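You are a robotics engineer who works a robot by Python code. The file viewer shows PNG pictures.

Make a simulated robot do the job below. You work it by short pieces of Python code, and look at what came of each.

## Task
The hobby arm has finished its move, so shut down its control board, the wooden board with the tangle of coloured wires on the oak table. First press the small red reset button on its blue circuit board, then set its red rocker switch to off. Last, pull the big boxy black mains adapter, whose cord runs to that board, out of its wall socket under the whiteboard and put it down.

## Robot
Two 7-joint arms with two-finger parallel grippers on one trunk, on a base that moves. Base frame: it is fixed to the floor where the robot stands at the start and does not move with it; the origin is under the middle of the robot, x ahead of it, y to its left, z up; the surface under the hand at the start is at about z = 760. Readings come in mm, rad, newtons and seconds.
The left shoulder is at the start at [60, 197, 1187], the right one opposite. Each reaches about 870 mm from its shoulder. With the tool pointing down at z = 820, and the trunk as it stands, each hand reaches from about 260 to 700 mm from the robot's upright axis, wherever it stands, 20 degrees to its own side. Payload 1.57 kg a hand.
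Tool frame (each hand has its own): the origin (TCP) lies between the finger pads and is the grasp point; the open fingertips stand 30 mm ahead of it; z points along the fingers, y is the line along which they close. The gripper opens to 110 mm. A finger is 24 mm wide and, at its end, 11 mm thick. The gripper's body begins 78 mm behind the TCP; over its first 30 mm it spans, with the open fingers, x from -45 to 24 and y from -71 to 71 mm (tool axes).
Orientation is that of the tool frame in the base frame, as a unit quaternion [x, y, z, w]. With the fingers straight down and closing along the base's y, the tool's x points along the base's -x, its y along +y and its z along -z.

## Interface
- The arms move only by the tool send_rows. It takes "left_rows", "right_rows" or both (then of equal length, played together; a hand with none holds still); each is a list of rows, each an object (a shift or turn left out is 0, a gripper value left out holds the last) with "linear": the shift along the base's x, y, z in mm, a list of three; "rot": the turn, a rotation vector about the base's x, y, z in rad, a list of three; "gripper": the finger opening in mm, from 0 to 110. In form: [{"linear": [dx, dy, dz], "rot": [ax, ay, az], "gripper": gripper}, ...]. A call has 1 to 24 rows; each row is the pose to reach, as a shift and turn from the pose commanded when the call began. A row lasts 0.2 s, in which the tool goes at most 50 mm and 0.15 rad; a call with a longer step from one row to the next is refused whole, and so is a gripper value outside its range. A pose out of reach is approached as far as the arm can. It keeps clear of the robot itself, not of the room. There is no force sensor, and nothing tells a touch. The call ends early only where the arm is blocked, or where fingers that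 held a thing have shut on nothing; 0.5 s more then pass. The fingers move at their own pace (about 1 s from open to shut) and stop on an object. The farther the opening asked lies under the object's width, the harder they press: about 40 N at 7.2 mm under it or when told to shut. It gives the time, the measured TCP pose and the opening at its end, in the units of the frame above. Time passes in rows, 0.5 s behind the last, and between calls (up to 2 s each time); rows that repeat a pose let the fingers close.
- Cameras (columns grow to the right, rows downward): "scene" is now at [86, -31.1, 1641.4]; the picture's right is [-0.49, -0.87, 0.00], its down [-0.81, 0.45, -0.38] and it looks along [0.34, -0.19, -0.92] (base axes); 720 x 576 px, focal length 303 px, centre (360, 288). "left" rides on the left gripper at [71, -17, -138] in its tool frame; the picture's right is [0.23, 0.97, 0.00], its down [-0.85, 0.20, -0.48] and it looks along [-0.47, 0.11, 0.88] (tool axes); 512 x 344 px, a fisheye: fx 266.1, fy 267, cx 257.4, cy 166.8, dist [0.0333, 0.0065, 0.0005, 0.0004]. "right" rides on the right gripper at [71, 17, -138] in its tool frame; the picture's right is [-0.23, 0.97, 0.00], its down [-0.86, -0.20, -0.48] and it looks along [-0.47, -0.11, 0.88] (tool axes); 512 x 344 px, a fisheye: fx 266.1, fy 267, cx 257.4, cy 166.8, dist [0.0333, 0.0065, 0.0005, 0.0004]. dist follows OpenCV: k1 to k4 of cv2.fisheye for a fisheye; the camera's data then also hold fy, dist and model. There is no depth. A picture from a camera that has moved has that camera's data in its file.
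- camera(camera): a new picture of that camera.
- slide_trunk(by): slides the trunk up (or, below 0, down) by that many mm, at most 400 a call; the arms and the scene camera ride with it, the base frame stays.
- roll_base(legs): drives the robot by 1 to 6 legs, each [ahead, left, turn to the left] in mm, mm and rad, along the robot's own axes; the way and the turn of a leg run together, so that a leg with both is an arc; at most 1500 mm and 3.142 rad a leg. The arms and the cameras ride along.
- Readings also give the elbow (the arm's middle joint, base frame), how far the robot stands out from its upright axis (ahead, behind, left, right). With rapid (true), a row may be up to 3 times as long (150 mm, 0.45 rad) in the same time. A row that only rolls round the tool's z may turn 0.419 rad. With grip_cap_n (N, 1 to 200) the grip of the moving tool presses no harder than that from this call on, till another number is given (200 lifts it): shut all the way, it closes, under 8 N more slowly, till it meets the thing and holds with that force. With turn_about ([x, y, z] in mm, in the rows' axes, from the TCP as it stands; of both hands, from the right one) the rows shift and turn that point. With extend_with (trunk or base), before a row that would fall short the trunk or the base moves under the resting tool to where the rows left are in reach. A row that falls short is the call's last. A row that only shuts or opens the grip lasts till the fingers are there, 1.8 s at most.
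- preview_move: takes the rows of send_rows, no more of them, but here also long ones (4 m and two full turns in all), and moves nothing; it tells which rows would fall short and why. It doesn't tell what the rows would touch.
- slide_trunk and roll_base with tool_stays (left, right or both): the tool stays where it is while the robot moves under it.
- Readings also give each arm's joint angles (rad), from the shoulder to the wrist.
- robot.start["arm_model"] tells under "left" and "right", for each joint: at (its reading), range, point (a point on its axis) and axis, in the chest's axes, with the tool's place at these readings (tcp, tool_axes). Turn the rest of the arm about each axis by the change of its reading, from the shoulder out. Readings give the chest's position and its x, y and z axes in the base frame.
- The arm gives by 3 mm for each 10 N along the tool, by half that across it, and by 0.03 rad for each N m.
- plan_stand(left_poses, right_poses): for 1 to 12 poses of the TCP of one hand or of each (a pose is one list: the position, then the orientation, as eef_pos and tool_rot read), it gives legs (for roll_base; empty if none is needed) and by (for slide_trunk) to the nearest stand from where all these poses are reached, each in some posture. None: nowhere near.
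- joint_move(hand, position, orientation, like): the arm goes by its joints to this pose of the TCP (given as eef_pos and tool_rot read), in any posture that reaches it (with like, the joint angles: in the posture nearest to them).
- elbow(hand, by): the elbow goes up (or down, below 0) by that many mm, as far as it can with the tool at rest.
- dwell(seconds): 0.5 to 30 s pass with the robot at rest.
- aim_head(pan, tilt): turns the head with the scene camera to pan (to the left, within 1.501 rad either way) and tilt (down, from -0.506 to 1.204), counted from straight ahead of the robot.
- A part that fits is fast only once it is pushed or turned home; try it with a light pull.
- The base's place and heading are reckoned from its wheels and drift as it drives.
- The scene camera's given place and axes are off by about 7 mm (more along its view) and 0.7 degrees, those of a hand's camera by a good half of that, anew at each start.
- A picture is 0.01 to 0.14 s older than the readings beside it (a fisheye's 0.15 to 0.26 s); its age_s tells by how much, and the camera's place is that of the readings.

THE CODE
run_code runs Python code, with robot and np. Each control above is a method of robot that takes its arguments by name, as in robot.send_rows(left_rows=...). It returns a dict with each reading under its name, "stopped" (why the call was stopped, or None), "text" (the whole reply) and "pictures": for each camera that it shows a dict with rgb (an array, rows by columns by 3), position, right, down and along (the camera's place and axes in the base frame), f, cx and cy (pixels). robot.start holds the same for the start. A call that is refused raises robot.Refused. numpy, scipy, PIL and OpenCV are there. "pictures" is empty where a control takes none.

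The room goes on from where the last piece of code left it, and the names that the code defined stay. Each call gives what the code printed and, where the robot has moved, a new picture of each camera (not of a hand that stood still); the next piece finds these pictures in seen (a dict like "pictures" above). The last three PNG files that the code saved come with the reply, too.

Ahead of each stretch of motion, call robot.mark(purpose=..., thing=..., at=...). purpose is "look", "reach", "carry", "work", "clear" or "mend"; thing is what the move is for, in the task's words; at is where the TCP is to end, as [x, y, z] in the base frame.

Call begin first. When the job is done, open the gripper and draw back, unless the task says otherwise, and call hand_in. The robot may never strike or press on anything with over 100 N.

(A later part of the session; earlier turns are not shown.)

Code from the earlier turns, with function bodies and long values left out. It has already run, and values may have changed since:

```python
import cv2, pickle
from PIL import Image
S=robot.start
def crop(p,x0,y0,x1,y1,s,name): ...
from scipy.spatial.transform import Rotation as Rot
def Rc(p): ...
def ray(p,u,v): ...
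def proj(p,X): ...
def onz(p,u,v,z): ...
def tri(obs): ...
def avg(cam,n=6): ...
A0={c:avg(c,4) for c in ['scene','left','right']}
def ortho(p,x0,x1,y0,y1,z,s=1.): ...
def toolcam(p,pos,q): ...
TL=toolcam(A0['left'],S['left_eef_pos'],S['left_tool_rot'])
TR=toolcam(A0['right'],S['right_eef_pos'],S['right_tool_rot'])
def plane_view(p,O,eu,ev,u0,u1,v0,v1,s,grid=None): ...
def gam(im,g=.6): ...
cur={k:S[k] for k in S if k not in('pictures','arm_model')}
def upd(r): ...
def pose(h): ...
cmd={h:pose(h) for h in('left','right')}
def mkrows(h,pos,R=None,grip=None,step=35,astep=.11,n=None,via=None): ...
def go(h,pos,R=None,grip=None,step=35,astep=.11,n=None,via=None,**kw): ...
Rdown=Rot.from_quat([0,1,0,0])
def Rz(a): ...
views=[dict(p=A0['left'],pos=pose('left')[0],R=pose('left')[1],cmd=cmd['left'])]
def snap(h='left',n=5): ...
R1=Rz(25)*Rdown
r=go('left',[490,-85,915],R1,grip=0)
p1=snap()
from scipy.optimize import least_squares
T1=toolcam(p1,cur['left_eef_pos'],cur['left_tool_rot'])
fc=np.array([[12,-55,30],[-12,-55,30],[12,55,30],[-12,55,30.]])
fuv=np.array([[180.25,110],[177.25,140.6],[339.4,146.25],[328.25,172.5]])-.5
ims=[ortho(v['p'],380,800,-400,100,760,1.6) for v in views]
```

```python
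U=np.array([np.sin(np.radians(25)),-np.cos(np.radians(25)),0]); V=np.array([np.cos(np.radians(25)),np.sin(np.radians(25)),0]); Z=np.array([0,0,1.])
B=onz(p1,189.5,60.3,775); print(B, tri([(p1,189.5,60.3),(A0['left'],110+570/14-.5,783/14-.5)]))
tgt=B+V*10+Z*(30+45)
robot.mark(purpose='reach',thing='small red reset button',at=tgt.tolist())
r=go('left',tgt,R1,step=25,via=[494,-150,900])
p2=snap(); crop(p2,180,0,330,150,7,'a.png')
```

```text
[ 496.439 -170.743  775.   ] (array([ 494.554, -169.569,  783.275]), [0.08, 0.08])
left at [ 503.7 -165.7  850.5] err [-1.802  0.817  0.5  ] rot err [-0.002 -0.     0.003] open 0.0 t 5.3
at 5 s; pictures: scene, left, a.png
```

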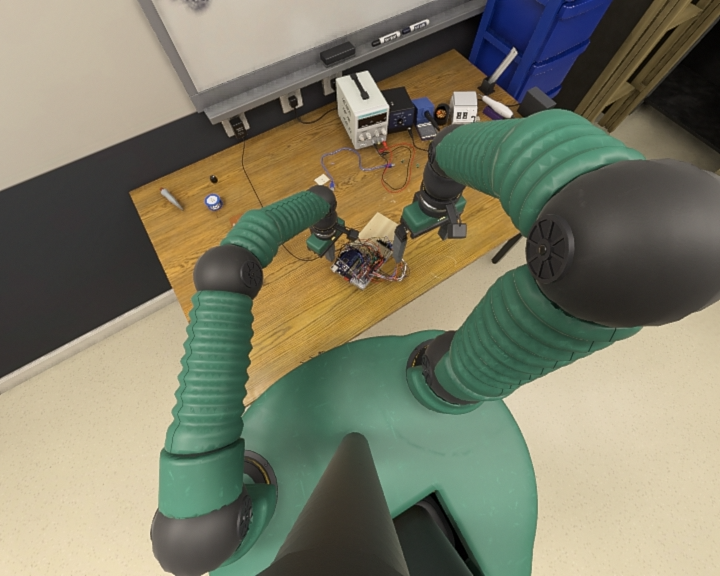

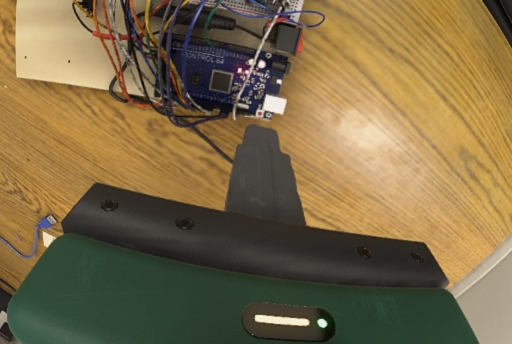

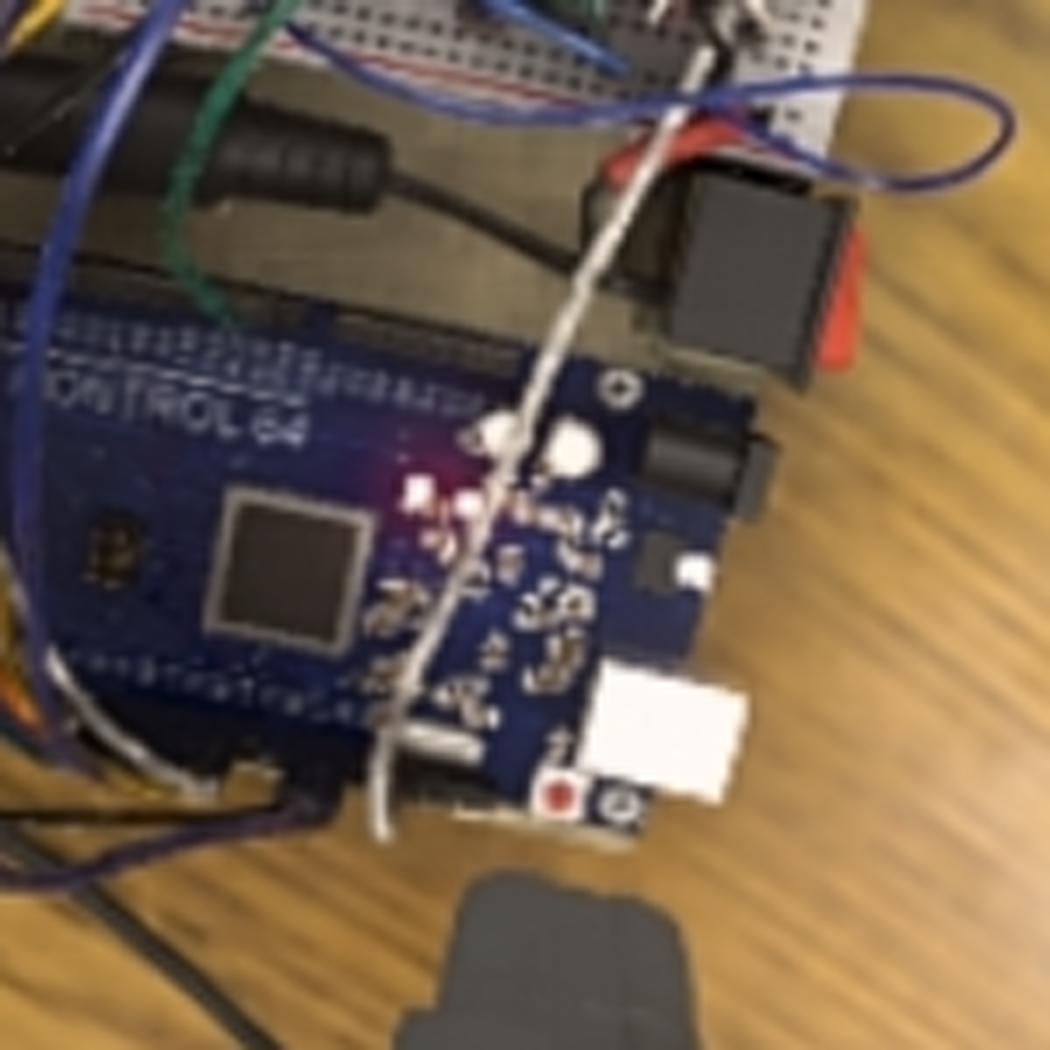

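```python
c0=lambda x,y:(0,(110+x/14-.5,y/14-.5)); c1=lambda x,y:(1,(160+x/13-.5,y/13-.5)); c2=lambda x,y:(2,(180+x/7-.5,y/7-.5))
pts={'button':[c0(570,783),c1(390,790),c2(560,797)],
'usb_r-':[c0(515,652),c1(418,563),c2(605,657)],'usb_r+':[c0(533,745),c1(385,735),c2(580,765)],
'usb_f-':[c1(622,598),c2(750,693)],'usb_f+':[c1(590,765),c2(722,803)],
'cap':[c0(438,525),c1(376,277),c2(572,447)],'hole1':[c1(446,195),c2(620,387)],'hole2':[c1(488,803),c2(621,806)],
'led':[c0(397,612),c1(238,376),c2(470,504)],'tab':[c0(577,557),c1(570,448),c2(694,571)],
'chip':[c0(315,732),(1,(160.25,37)),c2(290,572)],'sw_r+':[c1(475,100),c2(664,338)],'rock+':[c1(735,130),c2(850,370)]}
Rn=Rot.from_matrix(np.array([[0.227,0.974,0],[-0.855,0.199,-0.479],[-0.4665,0.109,0.878]]).T); tn=np.array([71.3,-17,-138.3])
def handmask(closed):
    m=np.full((344,512),255,np.uint8)
    cv2.fillPoly(m,[np.array([[0,270],[45,205],[75,170],[460,235],[512,344],[0,344]])],0)
    if closed: cv2.fillPoly(m,[np.array([[218,220],[238,118],[282,122],[312,235]])],0)
    else:
        cv2.fillPoly(m,[np.array([[70,180],[135,115],[185,100],[185,145],[145,205]])],0); cv2.fillPoly(m,[np.array([[322,175],[335,140],[360,145],[430,245],[330,240]])],0)
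    return m
masks={0:handmask(False)}
def tablematch(i,j,box=(330,860,-420,200),z=760,cams=None):
    s=1.2; out=[]; ims=[];ms=[]
    ps=[views[k]['p'] if cams is None else cams[k] for k in (i,j)]
    for k,p in zip((i,j),ps):
        g=cv2.cvtColor(ortho(p,*box,z,s),cv2.COLOR_RGB2GRAY).astype(np.float32)
        ims.append(cv2.GaussianBlur(g,(0,0),1.2)-cv2.GaussianBlur(g,(0,0),8))
        q=dict(p); q['rgb']=masks.get(k,handmask(True)); ms.append(ortho(q,*box,z,s)>250)
    w=22;sr=9
    for a in range(w+sr,ims[0].shape[0]-w-sr,30):
        for b in range(w+sr,ims[0].shape[1]-w-sr,30):
            X=np.array([box[1]-a/s,box[3]-b/s,z]); d=X-B
            if -45<d@U<300 and -230<d@V<45: continue
            if not(ms[0][a-w:a+w+1,b-w:b+w+1].all() and ms[1][a-w-sr:a+w+sr+1,b-w-sr:b+w+sr+1].all()): continue
            R=cv2.matchTemplate(ims[1][a-w-sr:a+w+sr+1,b-w-sr:b+w+sr+1],ims[0][a-w:a+w+1,b-w:b+w+1],cv2.TM_CCOEFF_NORMED)
            y,x=np.unravel_index(R.argmax(),R.shape)
            if R.max()<.8 or min(x,y)==0 or max(x,y)==2*sr: continue
            cx_=2*R[y,x]-R[y,x-1]-R[y,x+1]; cy_=2*R[y,x]-R[y-1,x]-R[y+1,x]
            if min(cx_,cy_)<.012: continue
            dx=x-sr+(R[y,x+1]-R[y,x-1])/2/cx_; dy=y-sr+(R[y+1,x]-R[y-1,x])/2/cy_
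            out.append([(i,tuple(proj(ps[0],X)[0])),(j,tuple(proj(ps[1],X-np.array([dy,dx,0])/s)[0]))])
    return out
tm=tablematch(0,1)+tablematch(0,2)+tablematch(1,2); print(len(tm))
fcs=np.vstack([fc,[[12,0,30]]]); fuvs=np.vstack([fuv,[[230+445/14-.5,115+168/14-.5]]])
def camof(k,x):
    v=views[k]; e=x[7+6*k:13+6*k]
    Rt=Rot.from_rotvec(e[3:])*Rot.from_matrix(Rc(v['p']))*Rn.inv(); pt=v['p']['position']-(Rot.from_matrix(Rc(v['p']))*Rn.inv()).apply(tn)
    pt=(pt+v['pos'])/2+e[:3]
    q=dict(v['p']); M=(Rt*Rot.from_rotvec(x[3:6])*Rn).as_matrix()
    q['position']=pt+Rt.apply(tn+x[:3]); q['right'],q['down'],q['along']=M.T; q['tcp']=pt; q['Rt']=Rt
    return q
def tcam(x):
    q=dict(views[-1]['p']); q['position']=tn+x[:3]; q['right'],q['down'],q['along']=(Rot.from_rotvec(x[3:6])*Rn).as_matrix().T; return q
def bundle():
    nv=len(views); names=list(pts); allp=[pts[n] for n in names]+tm
    X0=[tri([(views[k]['p'],*uv) for k,uv in pts[n]])[0] for n in names]
    T0=[onz(views[o[0][0]]['p'],*o[0][1],760)[:2] for o in tm]
    x0=np.r_[np.zeros(6),760,np.zeros(6*nv),np.ravel(X0),np.ravel(T0)]; n0=7+6*nv
    idx=[[i for i,o in enumerate(allp) for kk,uv in o if kk==k] for k in range(nv)]
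    uvs=[np.array([uv for o in allp for kk,uv in o if kk==k]) for k in range(nv)]
    def f(x):
        X=x[n0:n0+3*len(names)].reshape(-1,3); T=x[n0+3*len(names):].reshape(-1,2); X=np.vstack([X,np.c_[T,np.full(len(T),x[6])]])
        r=[x[:3]/3,x[3:6]/.006,[(x[6]-760)/5]]
        for k in range(nv):
            e=x[7+6*k:13+6*k]; r+=[e[:3]/.6,e[3:]/.002]
            if idx[k]: r.append(((proj(camof(k,x),X[idx[k]])-uvs[k])/.35).ravel())
        r.append(((proj(tcam(x),fcs)-fuvs)/.6).ravel())
        return np.concatenate(r)
    s=least_squares(f,x0,loss='soft_l1',x_scale='jac'); x=s.x
    print('cam',x[:6],'table',x[6],'rms',np.sqrt(np.mean(s.fun**2)),'finger res',(proj(tcam(x),fcs)-fuvs).ravel())
    return x,dict(zip(names,x[n0:n0+3*len(names)].reshape(-1,3))),[camof(k,x) for k in range(nv)]
xb,PT,cams=bundle()
for n,X in PT.items(): d=X-PT['button']; print(n,X,np.array([d@U,d@V,d[2]]))
for k in range(3): print(xb[7+6*k:13+6*k],cams[k]['tcp'],views[k]['pos'],views[k]['cmd'][0])
Image.fromarray(gam(plane_view(tcam(xb),[12,0,0],[0,1,0],[0,0,1],-30,30,-50,45,8,5))).save('a.png')
Image.fromarray(np.hstack([gam(plane_view(cams[k],PT['button'],-U,V,-40,30,-100,15,8,10),.7) for k in (0,1,2)])).save('b.png')
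```

```text
112
cam [-2.042  0.237  3.16  -0.001  0.002 -0.002] table 757.4591555751578 rms 0.32202621814169186 finger res [ 0.492 -0.264 -0.279  1.985 -0.251 -1.405 -0.607  1.589  0.684 -0.305]
button [ 496.541 -169.072  778.227] [0. 0. 0.]
usb_r- [ 479.394 -176.496  784.678] [ -0.519 -18.678   6.451]
usb_r+ [ 490.751 -171.096  786.02 ] [-0.612 -6.103  7.794]
usb_f- [ 472.358 -161.801  785.695] [-16.81  -18.844   7.468]
usb_f+ [ 483.833 -156.255  786.725] [-16.987  -6.101   8.498]
cap [ 464.257 -193.19   778.038] [  8.214 -39.452  -0.189]
hole1 [ 456.045 -193.045  775.454] [  4.612 -46.833  -2.773]
hole2 [ 493.457 -162.296  775.701] [-7.445  0.069 -2.526]
led [ 476.447 -197.981  777.498] [ 17.709 -30.429  -0.729]
tab [ 466.782 -173.417  775.084] [ -8.639 -28.807  -3.143]
chip [ 494.927 -209.304  775.49 ] [ 35.781 -18.465  -2.737]
sw_r+ [ 448.576 -193.48   783.884] [  1.85  -53.786   5.658]
rock+ [ 438.817 -176.243  784.273] [-17.896 -55.347   6.047]
[-0.043  0.02   0.155 -0.    -0.    -0.001] [ 490.328   35.228 1137.026] [ 490.7   35.6 1137. ] [ 490.7   35.6 1137. ]
[ 0.709 -0.33  -0.519 -0.    -0.001  0.001] [488.364 -85.691 915.993] [487.3 -85.6 915.9] [490. -85. 915.]
[-0.576  0.301  0.31   0.     0.002  0.   ] [ 503.312 -165.56   850.645] [ 503.7 -165.7  850.5] [ 505.502 -166.517  850.   ]
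at 5 s; pictures: a.png, b.png
```

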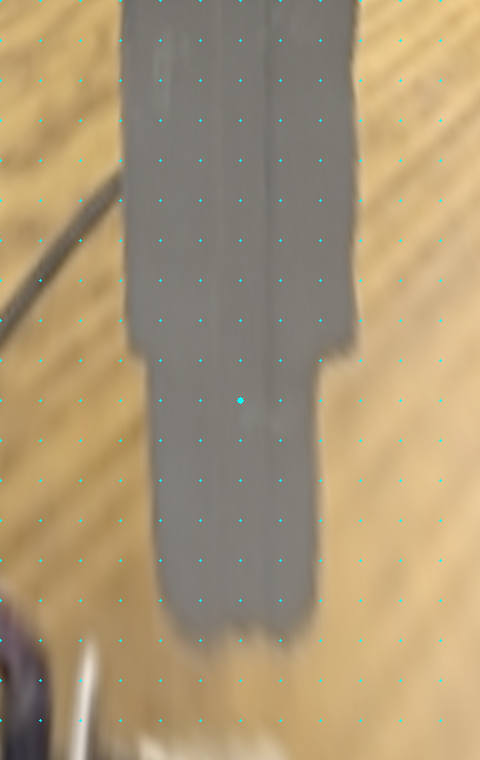

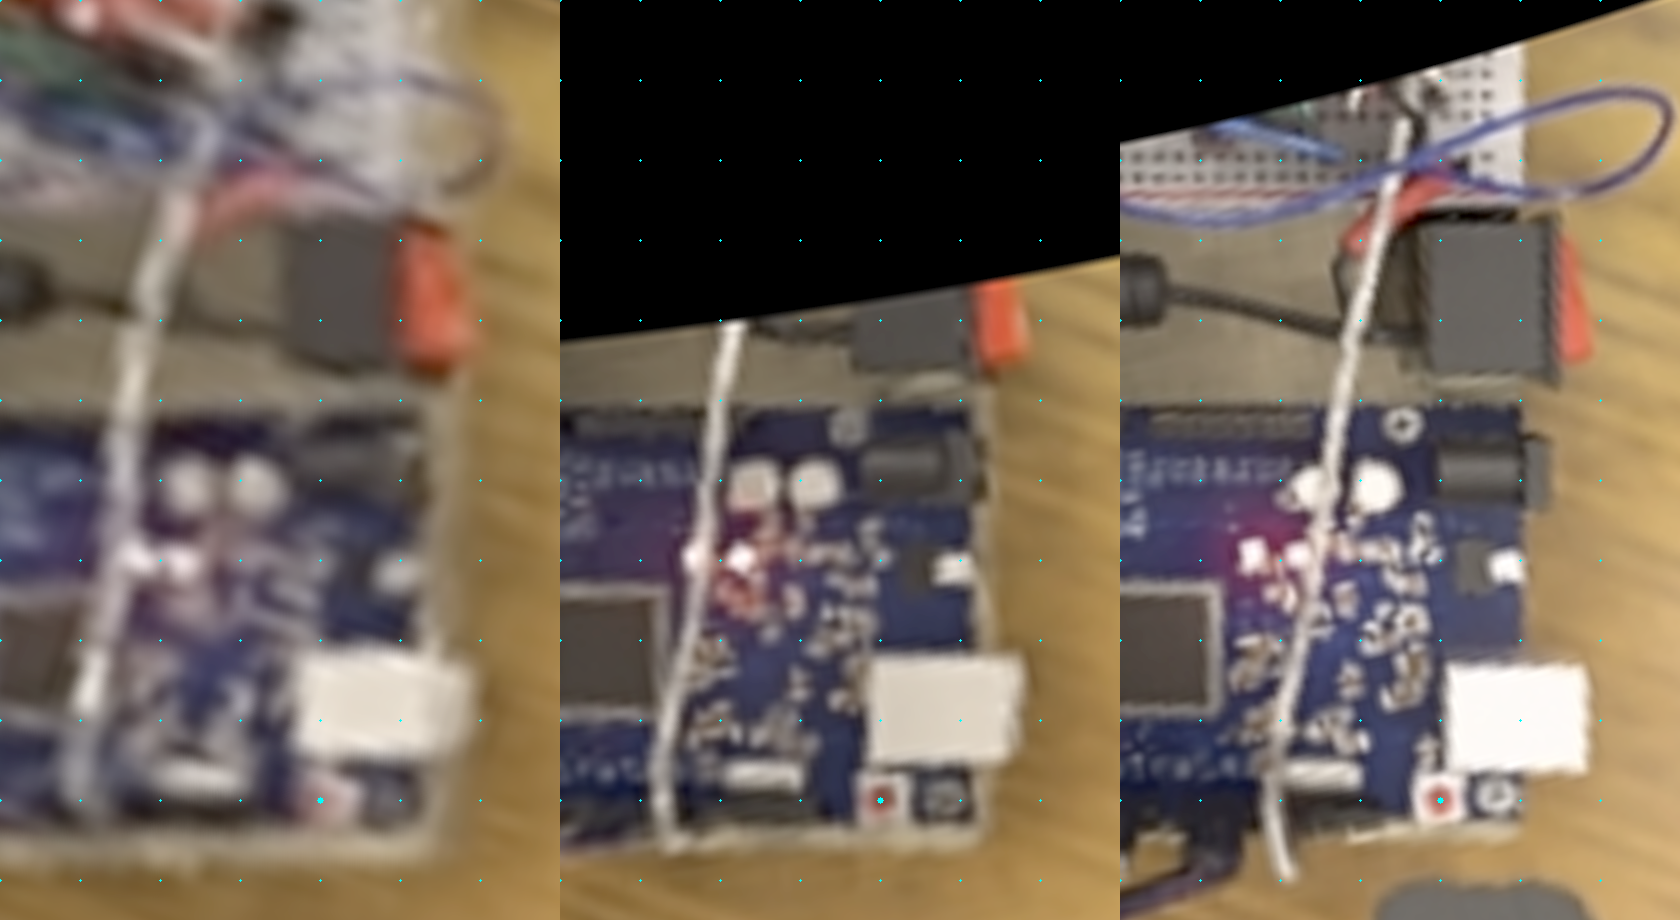

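```python
B=PT['button'].copy()
bias=np.array([-2.0,0.5,0.6])
press=B-5.2*U+9*V+30.5*Z
robot.mark(purpose='reach',thing='small red reset button',at=(press+12*Z).tolist())
r=go('left',press+12*Z-bias,R1,step=12)
p3=snap(); crop(p3,220,20,330,150,8,'a.png')
print('want',press+12*Z)
```

```text
left at [ 502.3 -160.   820.3] err [-2.2    1.056  0.173] rot err [-0.003 -0.003  0.001] open 0.0 t 6.6
want [ 502.5   -160.556  820.727]
at 7 s; pictures: scene, left, a.png
```

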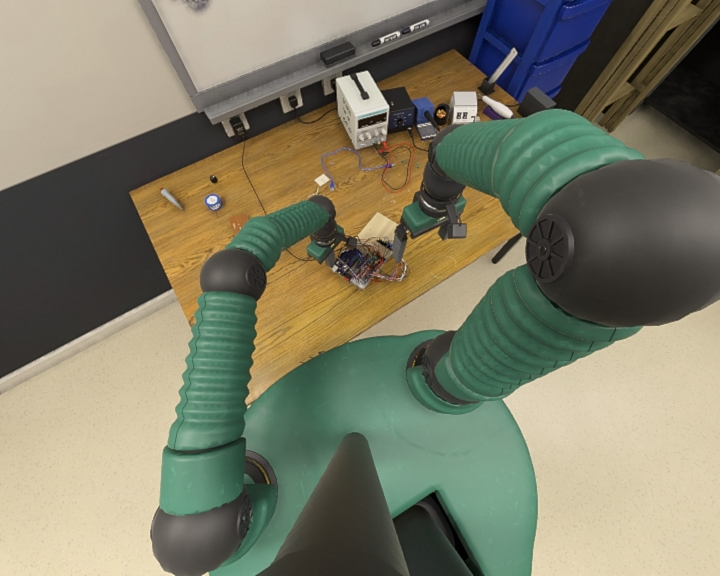

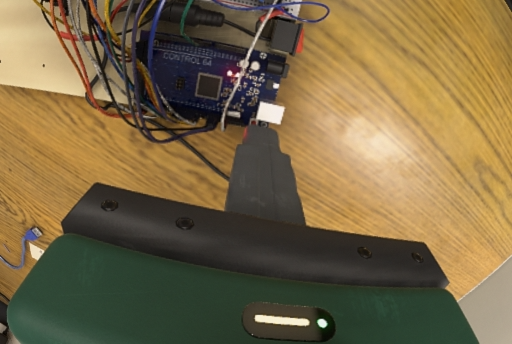

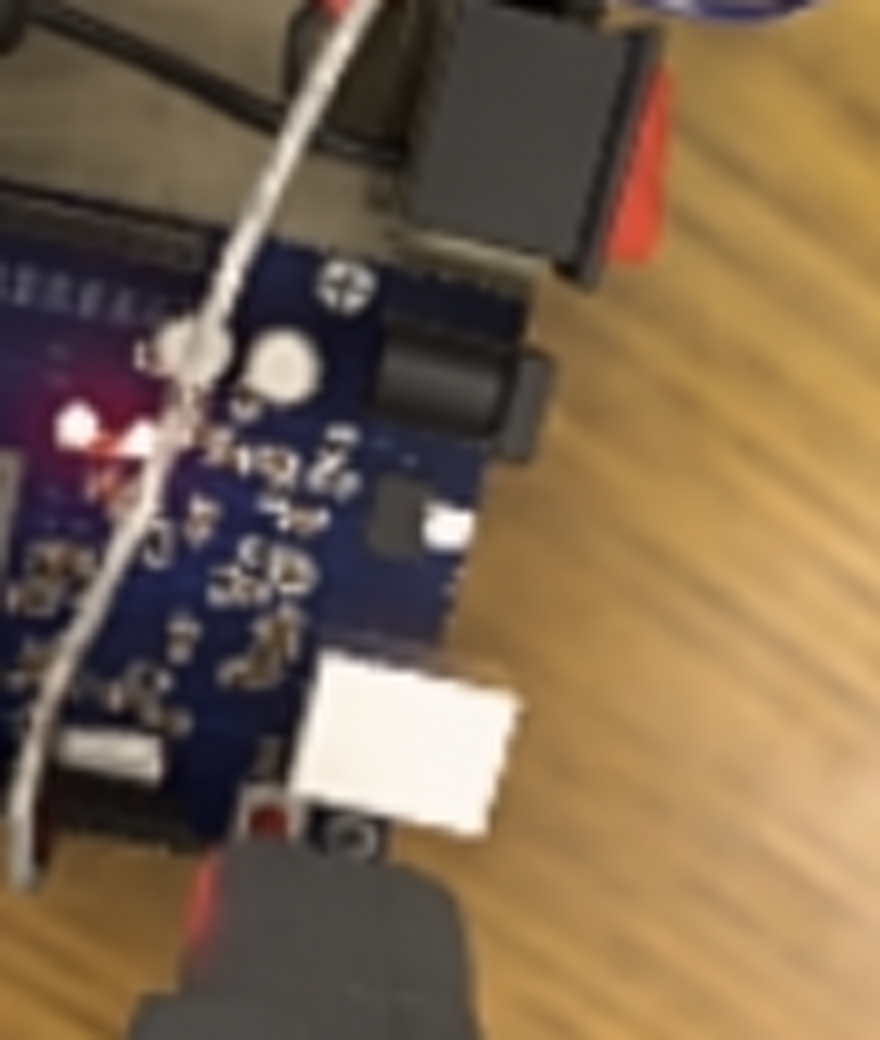

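```python
c3=lambda x,y:(3,(220+x/8-.5,20+y/8-.5))
for n,xy in {'button':(267,822),'usb_r-':(322,648),'usb_r+':(290,795),'usb_f-':(521,693),'usb_f+':(485,838),'cap':(282,367),'hole1':(346,285),'hole2':(352,842),'tab':(449,528),'sw_r+':(408,216),'rock+':(655,265)}.items(): pts[n].append(c3(*xy))
tm=tm[::2]+tablematch(1,3)[::2]+tablematch(2,3)[::3]; print(len(tm))
xb,PT,cams=bundle()
for n,X in PT.items(): print(n,X,'tool',cams[3]['Rt'].inv().apply(X-cams[3]['tcp']))
print(cams[3]['tcp'])
```

```text
80
cam [-2.079  0.23   3.157 -0.001  0.002 -0.001] table 758.0546991588845 rms 0.3867591907251098 finger res [ 0.465 -0.225 -0.276  2.032 -0.236 -1.517 -0.565  1.492  0.678 -0.345]
button [ 496.177 -169.056  778.129] tool [ 8.814 -5.451 42.66 ]
usb_r- [ 479.097 -176.358  785.418] tool [27.365 -4.841 35.337]
usb_r+ [ 490.466 -170.898  786.762] tool [14.752 -4.732 34.014]
usb_f- [ 471.887 -161.62   786.623] tool [27.632 11.558 34.055]
usb_f+ [ 483.274 -156.087  787.607] tool [14.971 11.727 33.092]
cap [ 463.85  -192.873  778.974] tool [ 48.194 -13.288  41.783]
hole1 [ 455.583 -192.777  776.34 ] tool [55.643 -9.678 44.387]
hole2 [ 492.988 -162.131  777.089] tool [ 8.762  2.178 43.665]
led [ 475.975 -197.717  778.251] tool [ 39.275 -22.819  42.566]
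tab [ 466.283 -173.155  776.006] tool [37.622  3.544 44.692]
chip [ 494.403 -209.036  776.256] tool [ 27.402 -40.883  44.665]
sw_r+ [ 447.991 -193.099  785.237] tool [62.637 -6.787 35.465]
rock+ [ 438.477 -175.903  785.578] tool [63.947 12.82  35.031]
[ 501.691 -160.231  820.779]
at 7 s; pictures: none, as the robot has not moved
```

```python
hover=cmd['left'][0].copy()
tgt=hover-15.5*Z
robot.mark(purpose='work',thing='small red reset button',at=tgt.tolist())
r=go('left',tgt,R1,n=5)
p4=snap(); crop(p4,220,20,330,150,8,'a.png')
```

```text
left at [ 503.2 -160.3  810.8] err [-1.3    0.756  6.173] rot err [-0.008 -0.002  0.001] open 0.0 t 8.1
at 8 s; pictures: scene, left, a.png
```

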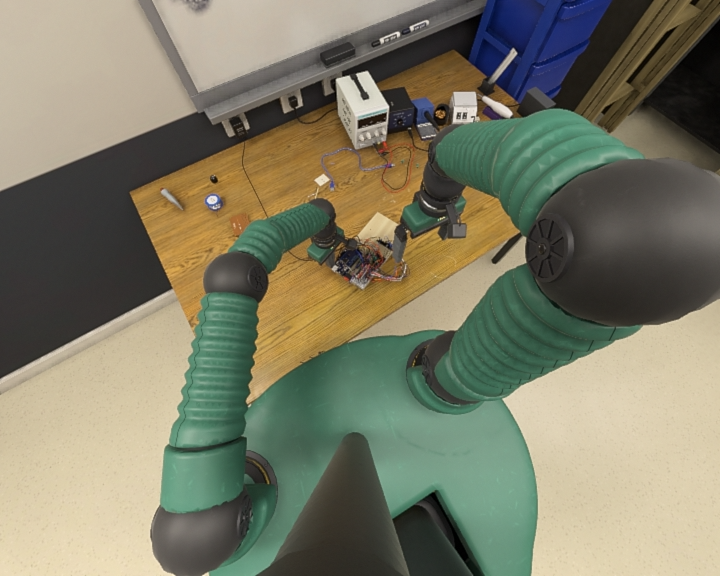

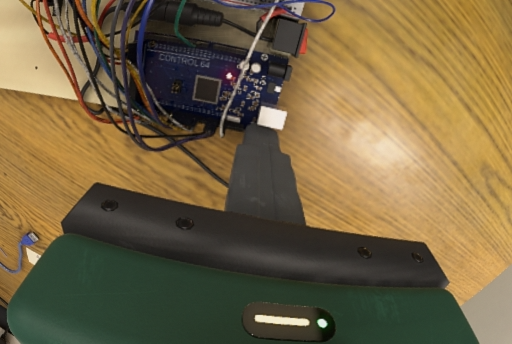

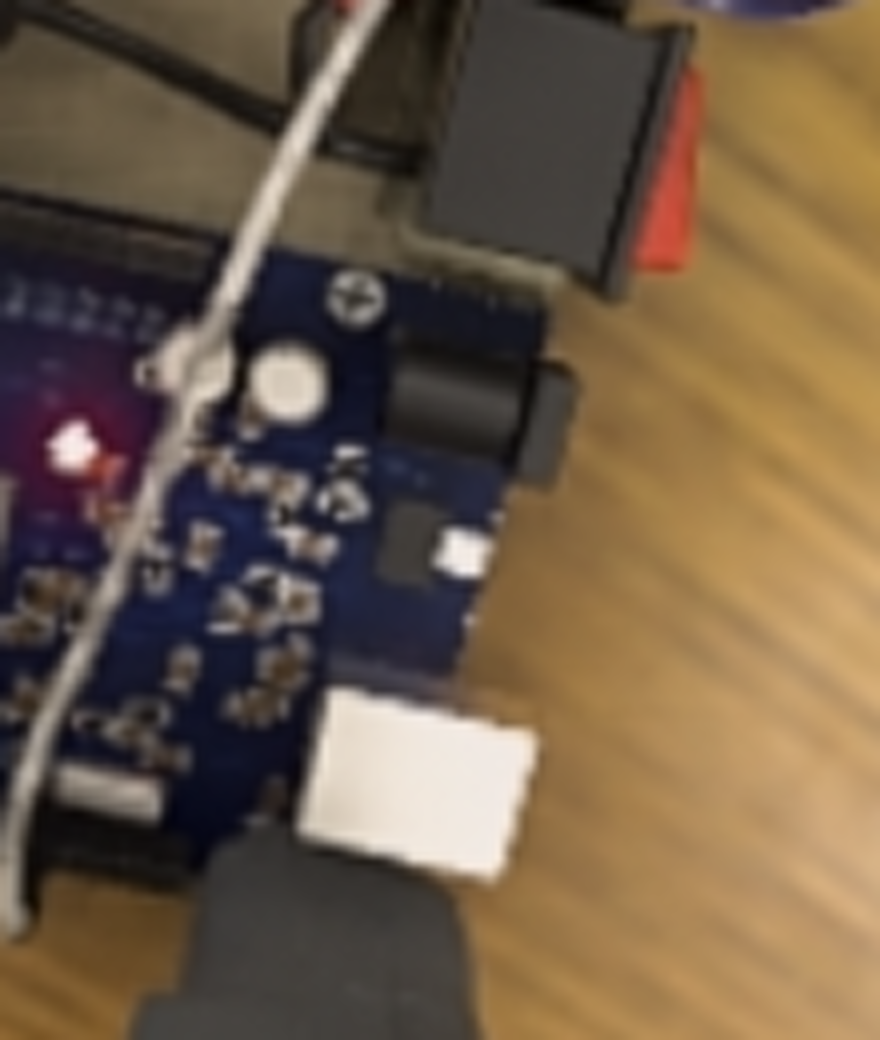

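```python
c4=lambda x,y:(4,(220+x/8-.5,20+y/8-.5))
for n,xy in {'usb_r-':(331,683),'usb_r+':(298,836),'usb_f-':(540,732),'usb_f+':(498,883),'cap':(289,384),'hole1':(355,297),'tab':(465,552),'sw_r+':(423,222),'rock+':(685,272)}.items(): pts[n].append(c4(*xy))
xb,PT,cams=bundle()
for n,X in PT.items(): print(n,X,'tool',cams[4]['Rt'].inv().apply(X-cams[4]['tcp']))
Image.fromarray(np.hstack([gam(plane_view(cams[k],PT['led'],-U,V,-20,35,-20,40,8,10),.8) for k in (1,2,3,4)])).save('a.png')
```

```text
cam [-1.956  0.233  3.226 -0.001  0.001 -0.001] table 758.1064681754481 rms 0.3945458486546669 finger res [ 0.474 -0.261 -0.284  1.987 -0.232 -1.432 -0.59   1.559  0.686 -0.318]
button [ 496.601 -169.132  778.163] tool [ 9.004 -4.94  31.753]
usb_r- [ 479.603 -176.483  785.537] tool [27.519 -4.428 24.389]
usb_r+ [ 490.86  -170.983  786.738] tool [14.993 -4.231 23.179]
usb_f- [ 472.343 -161.715  786.723] tool [27.829 12.018 23.108]
usb_f+ [ 483.785 -156.195  787.34 ] tool [15.127 12.158 22.481]
cap [ 464.291 -192.915  779.169] tool [ 48.353 -12.774  30.82 ]
hole1 [ 456.049 -192.874  776.348] tool [55.797 -9.224 33.626]
hole2 [ 493.406 -162.207  777.123] tool [ 8.958  2.692 32.749]
led [ 476.42  -197.812  778.261] tool [ 39.446 -22.349  31.778]
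tab [ 466.646 -173.248  776.011] tool [37.873  4.054 33.873]
chip [ 494.864 -209.123  776.262] tool [ 27.542 -40.406  33.874]
sw_r+ [ 448.317 -193.161  785.499] tool [62.926 -6.257 24.463]
rock+ [ 438.81  -176.059  785.601] tool [64.279 13.262 24.249]
at 8 s; pictures: a.png
```

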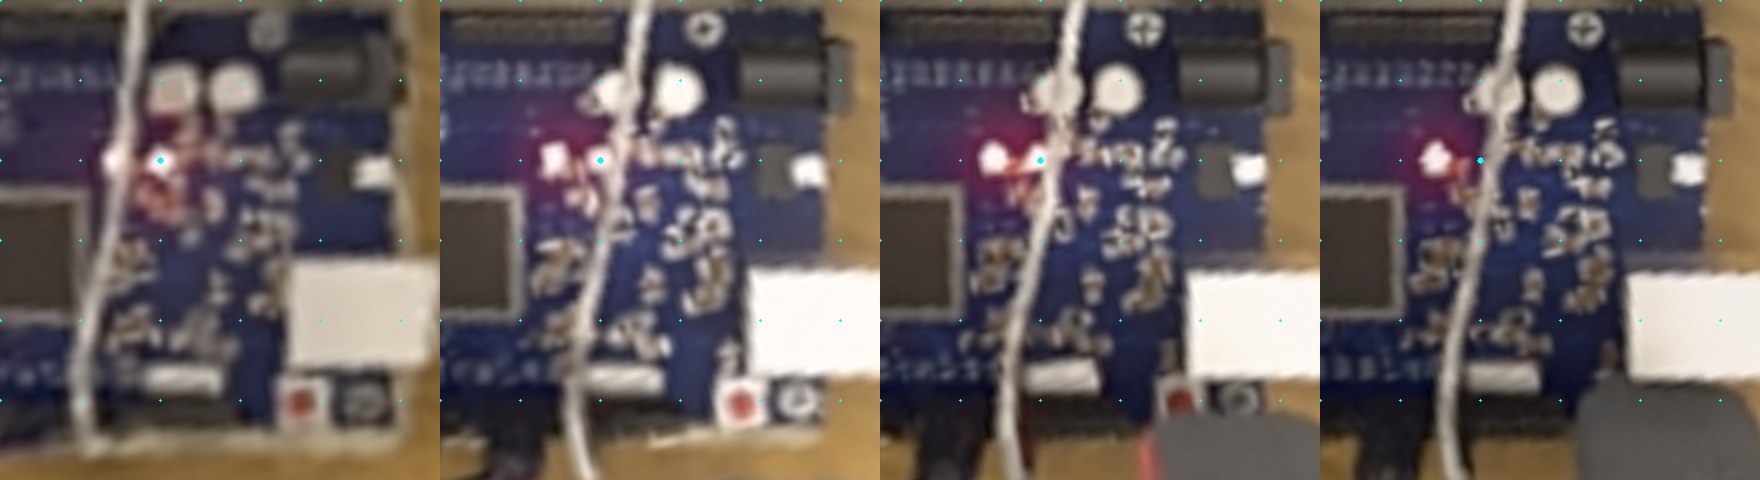

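```python
from scipy.interpolate import PchipInterpolator
from scipy.spatial.transform import Slerp
def mkpath(h,wps,R=None,grip=None,step=30,n=None,rs=None):
    p0,R0=cmd[h]; R=R0 if R is None else R
    W=np.vstack([p0,wps]); s=np.r_[0,np.cumsum(np.linalg.norm(np.diff(W,axis=0),axis=1))]
    f=PchipInterpolator(s/s[-1],W); rv=(R*R0.inv()).as_rotvec()
    if n is None: n=int(min(24,max(np.ceil(s[-1]/step*1.25),np.ceil(np.linalg.norm(rv)/.11*1.25))))
    rows=[]
    for i in range(1,n+1):
        t=i/n; a=.5*t+.5*(3*t*t-2*t**3); b=a if rs is None else float(np.clip((a-rs[0])/(rs[1]-rs[0]),0,1))
        row={'linear':(f(a)-p0).tolist(),'rot':(rv*b).tolist()}
        if grip is not None: row['gripper']=grip
        rows.append(row)
    return rows,R
def path(h,wps,R=None,grip=None,step=30,n=None,rs=None,**kw):
    rows,R=mkpath(h,wps,R,grip,step,n,rs); pos=np.array(wps[-1],float)
    r=upd(robot.send_rows(**{h+'_rows':rows},**kw))
    if r['stopped']: print('STOPPED',r['text']); cmd[h]=pose(h)
    else: cmd[h]=(pos,R)
    print(h,'at',pose(h)[0],'err',pose(h)[0]-pos,'rot err',(pose(h)[1]*R.inv()).as_rotvec(),'open',cur[h+'_opening'],'t',cur['clock'])
    return r
B=PT['button'].copy()
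def bd(u,v,z): X=B+u*U+v*V; X[2]=z; return X
tgt=bd(-36,-47.5,803)-bias
robot.mark(purpose='reach',thing='red rocker switch',at=tgt.tolist())
r=path('left',[bd(-6,9.5,822)-bias,bd(-30,0,828)-bias,bd(-38,-30,816)-bias,tgt],step=16)
p5=snap(); crop(p5,170,70,300,190,8,'a.png'); print('want',tgt+bias)
```

```text
left at [ 438.  -156.2  803.3] err [-2.337  0.879  0.9  ] rot err [-0.005 -0.003  0.003] open 0.0 t 10.0
want [ 438.337 -156.579  803.   ]
at 10 s; pictures: scene, left, a.png
```

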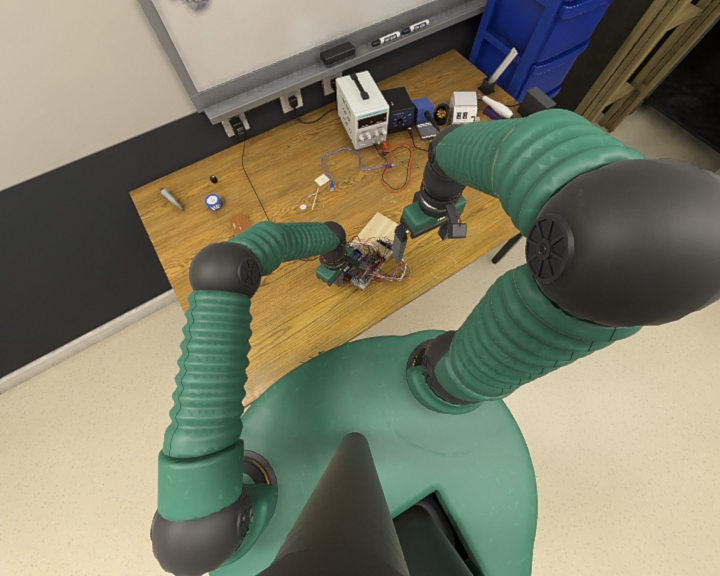

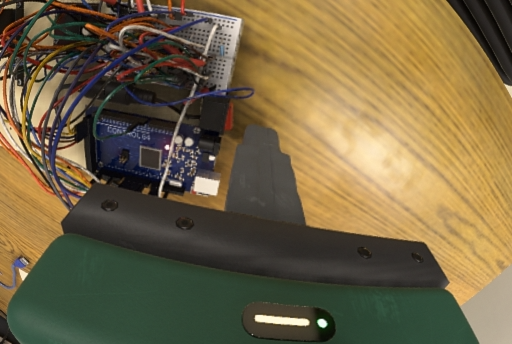

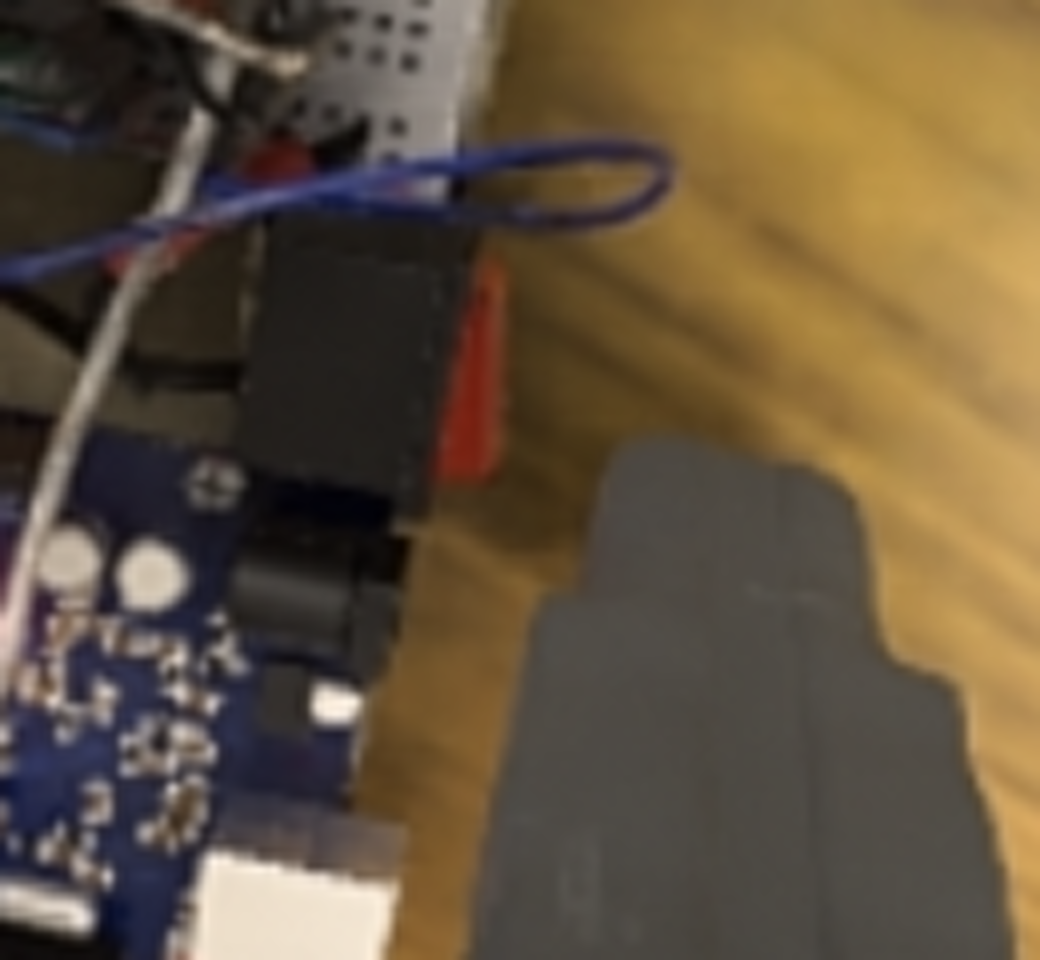

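```python
c5=lambda x,y:(5,(170+x/8-.5,70+y/8-.5))
for n,xy in {'usb_r-':(203,845),'usb_f-':(400,885),'cap':(153,576),'hole1':(215,484),'tab':(336,704),'rock+':(482,482)}.items(): pts[n].append(c5(*xy))
pts['rock-']=[c3(672,68),c4(703,68),c5(492,275)]
xb,PT,cams=bundle()
for n in['rock+','rock-','hole1','usb_f-']: X=PT[n]; print(n,X,'tool',cams[5]['Rt'].inv().apply(X-cams[5]['tcp']))
Image.fromarray(np.hstack([gam(plane_view(cams[k],PT['rock+'],-U,V,-50,35,-30,50,8,10),.7) for k in (4,5)])).save('a.png')
```

```text
cam [-2.184  0.114  3.144 -0.001  0.002 -0.003] table 757.7728713328305 rms 0.4572636263356279 finger res [ 0.532 -0.32  -0.293  1.945 -0.246 -1.274 -0.635  1.715  0.724 -0.26 ]
rock+ [ 438.516 -176.45   784.947] tool [  8.741 -19.749  19.474]
rock- [ 425.562 -185.008  781.532] tool [ 24.104 -21.981  22.893]
hole1 [ 455.866 -193.17   775.42 ] tool [  0.134 -42.202  29.126]
usb_f- [ 472.164 -161.803  785.954] tool [-27.943 -20.776  18.491]
at 10 s; pictures: a.png
```

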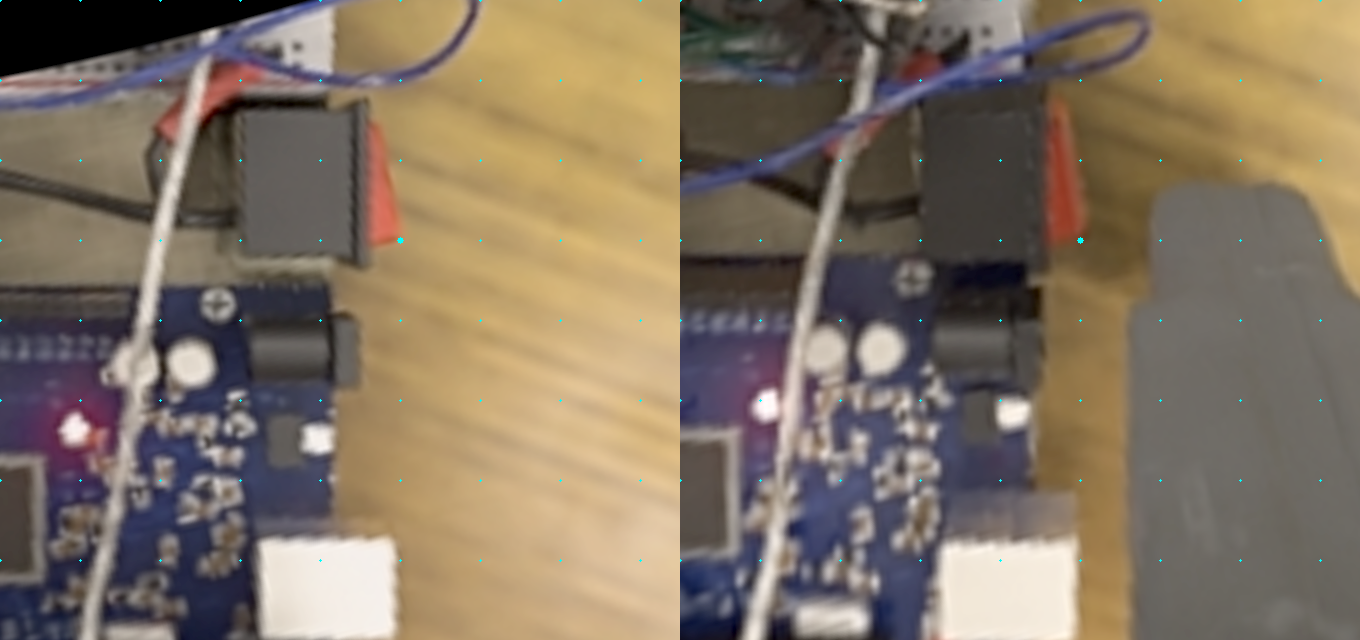

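```python
pre=cmd['left'][0].copy()
tgt=pre+11.5*U-0.5*V
robot.mark(purpose='work',thing='red rocker switch',at=tgt.tolist())
r=go('left',tgt,n=4)
p6=snap(); crop(p6,170,70,300,190,8,'a.png')
```

```text
left at [ 442.7 -166.1  803.2] err [-2.044  1.613  0.8  ] rot err [-0.005 -0.003  0.001] open 0.0 t 11.1
at 11 s; pictures: scene, left, a.png
```

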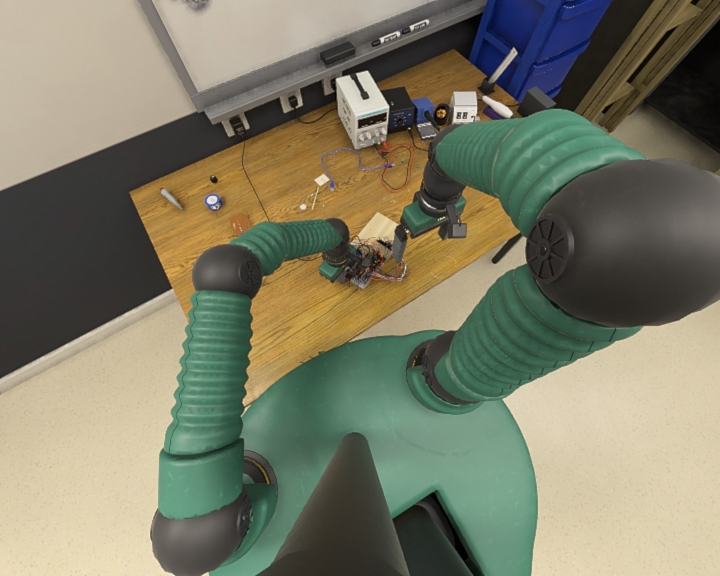

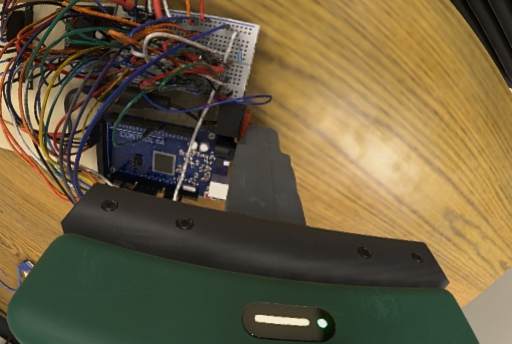

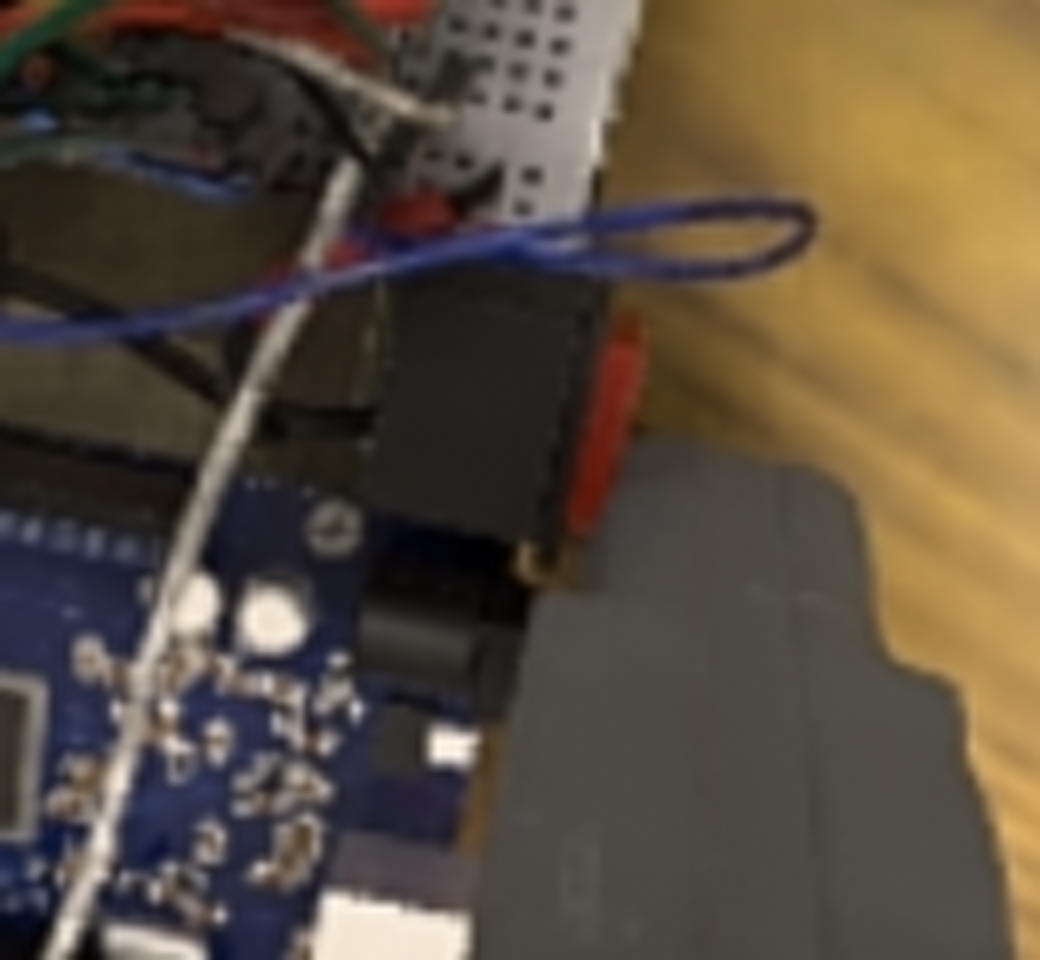

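```python
def camv(k):
    k=k%len(views); x=np.r_[xb,np.zeros(6*40)]; return camof(k,x)
Image.fromarray(np.hstack([gam(plane_view(camv(k),PT['rock+'],-U,V,-25,12,-25,15,14,5),.55) for k in (4,5,6)])).save('a.png')
SC=avg('scene',8)
crop(SC,205,90,275,160,14,'b.png')
Image.fromarray(ortho(SC,500,1300,-600,400,758,1.1)).save('c.png')
```

```text
at 11 s; pictures: a.png, b.png, c.png
```

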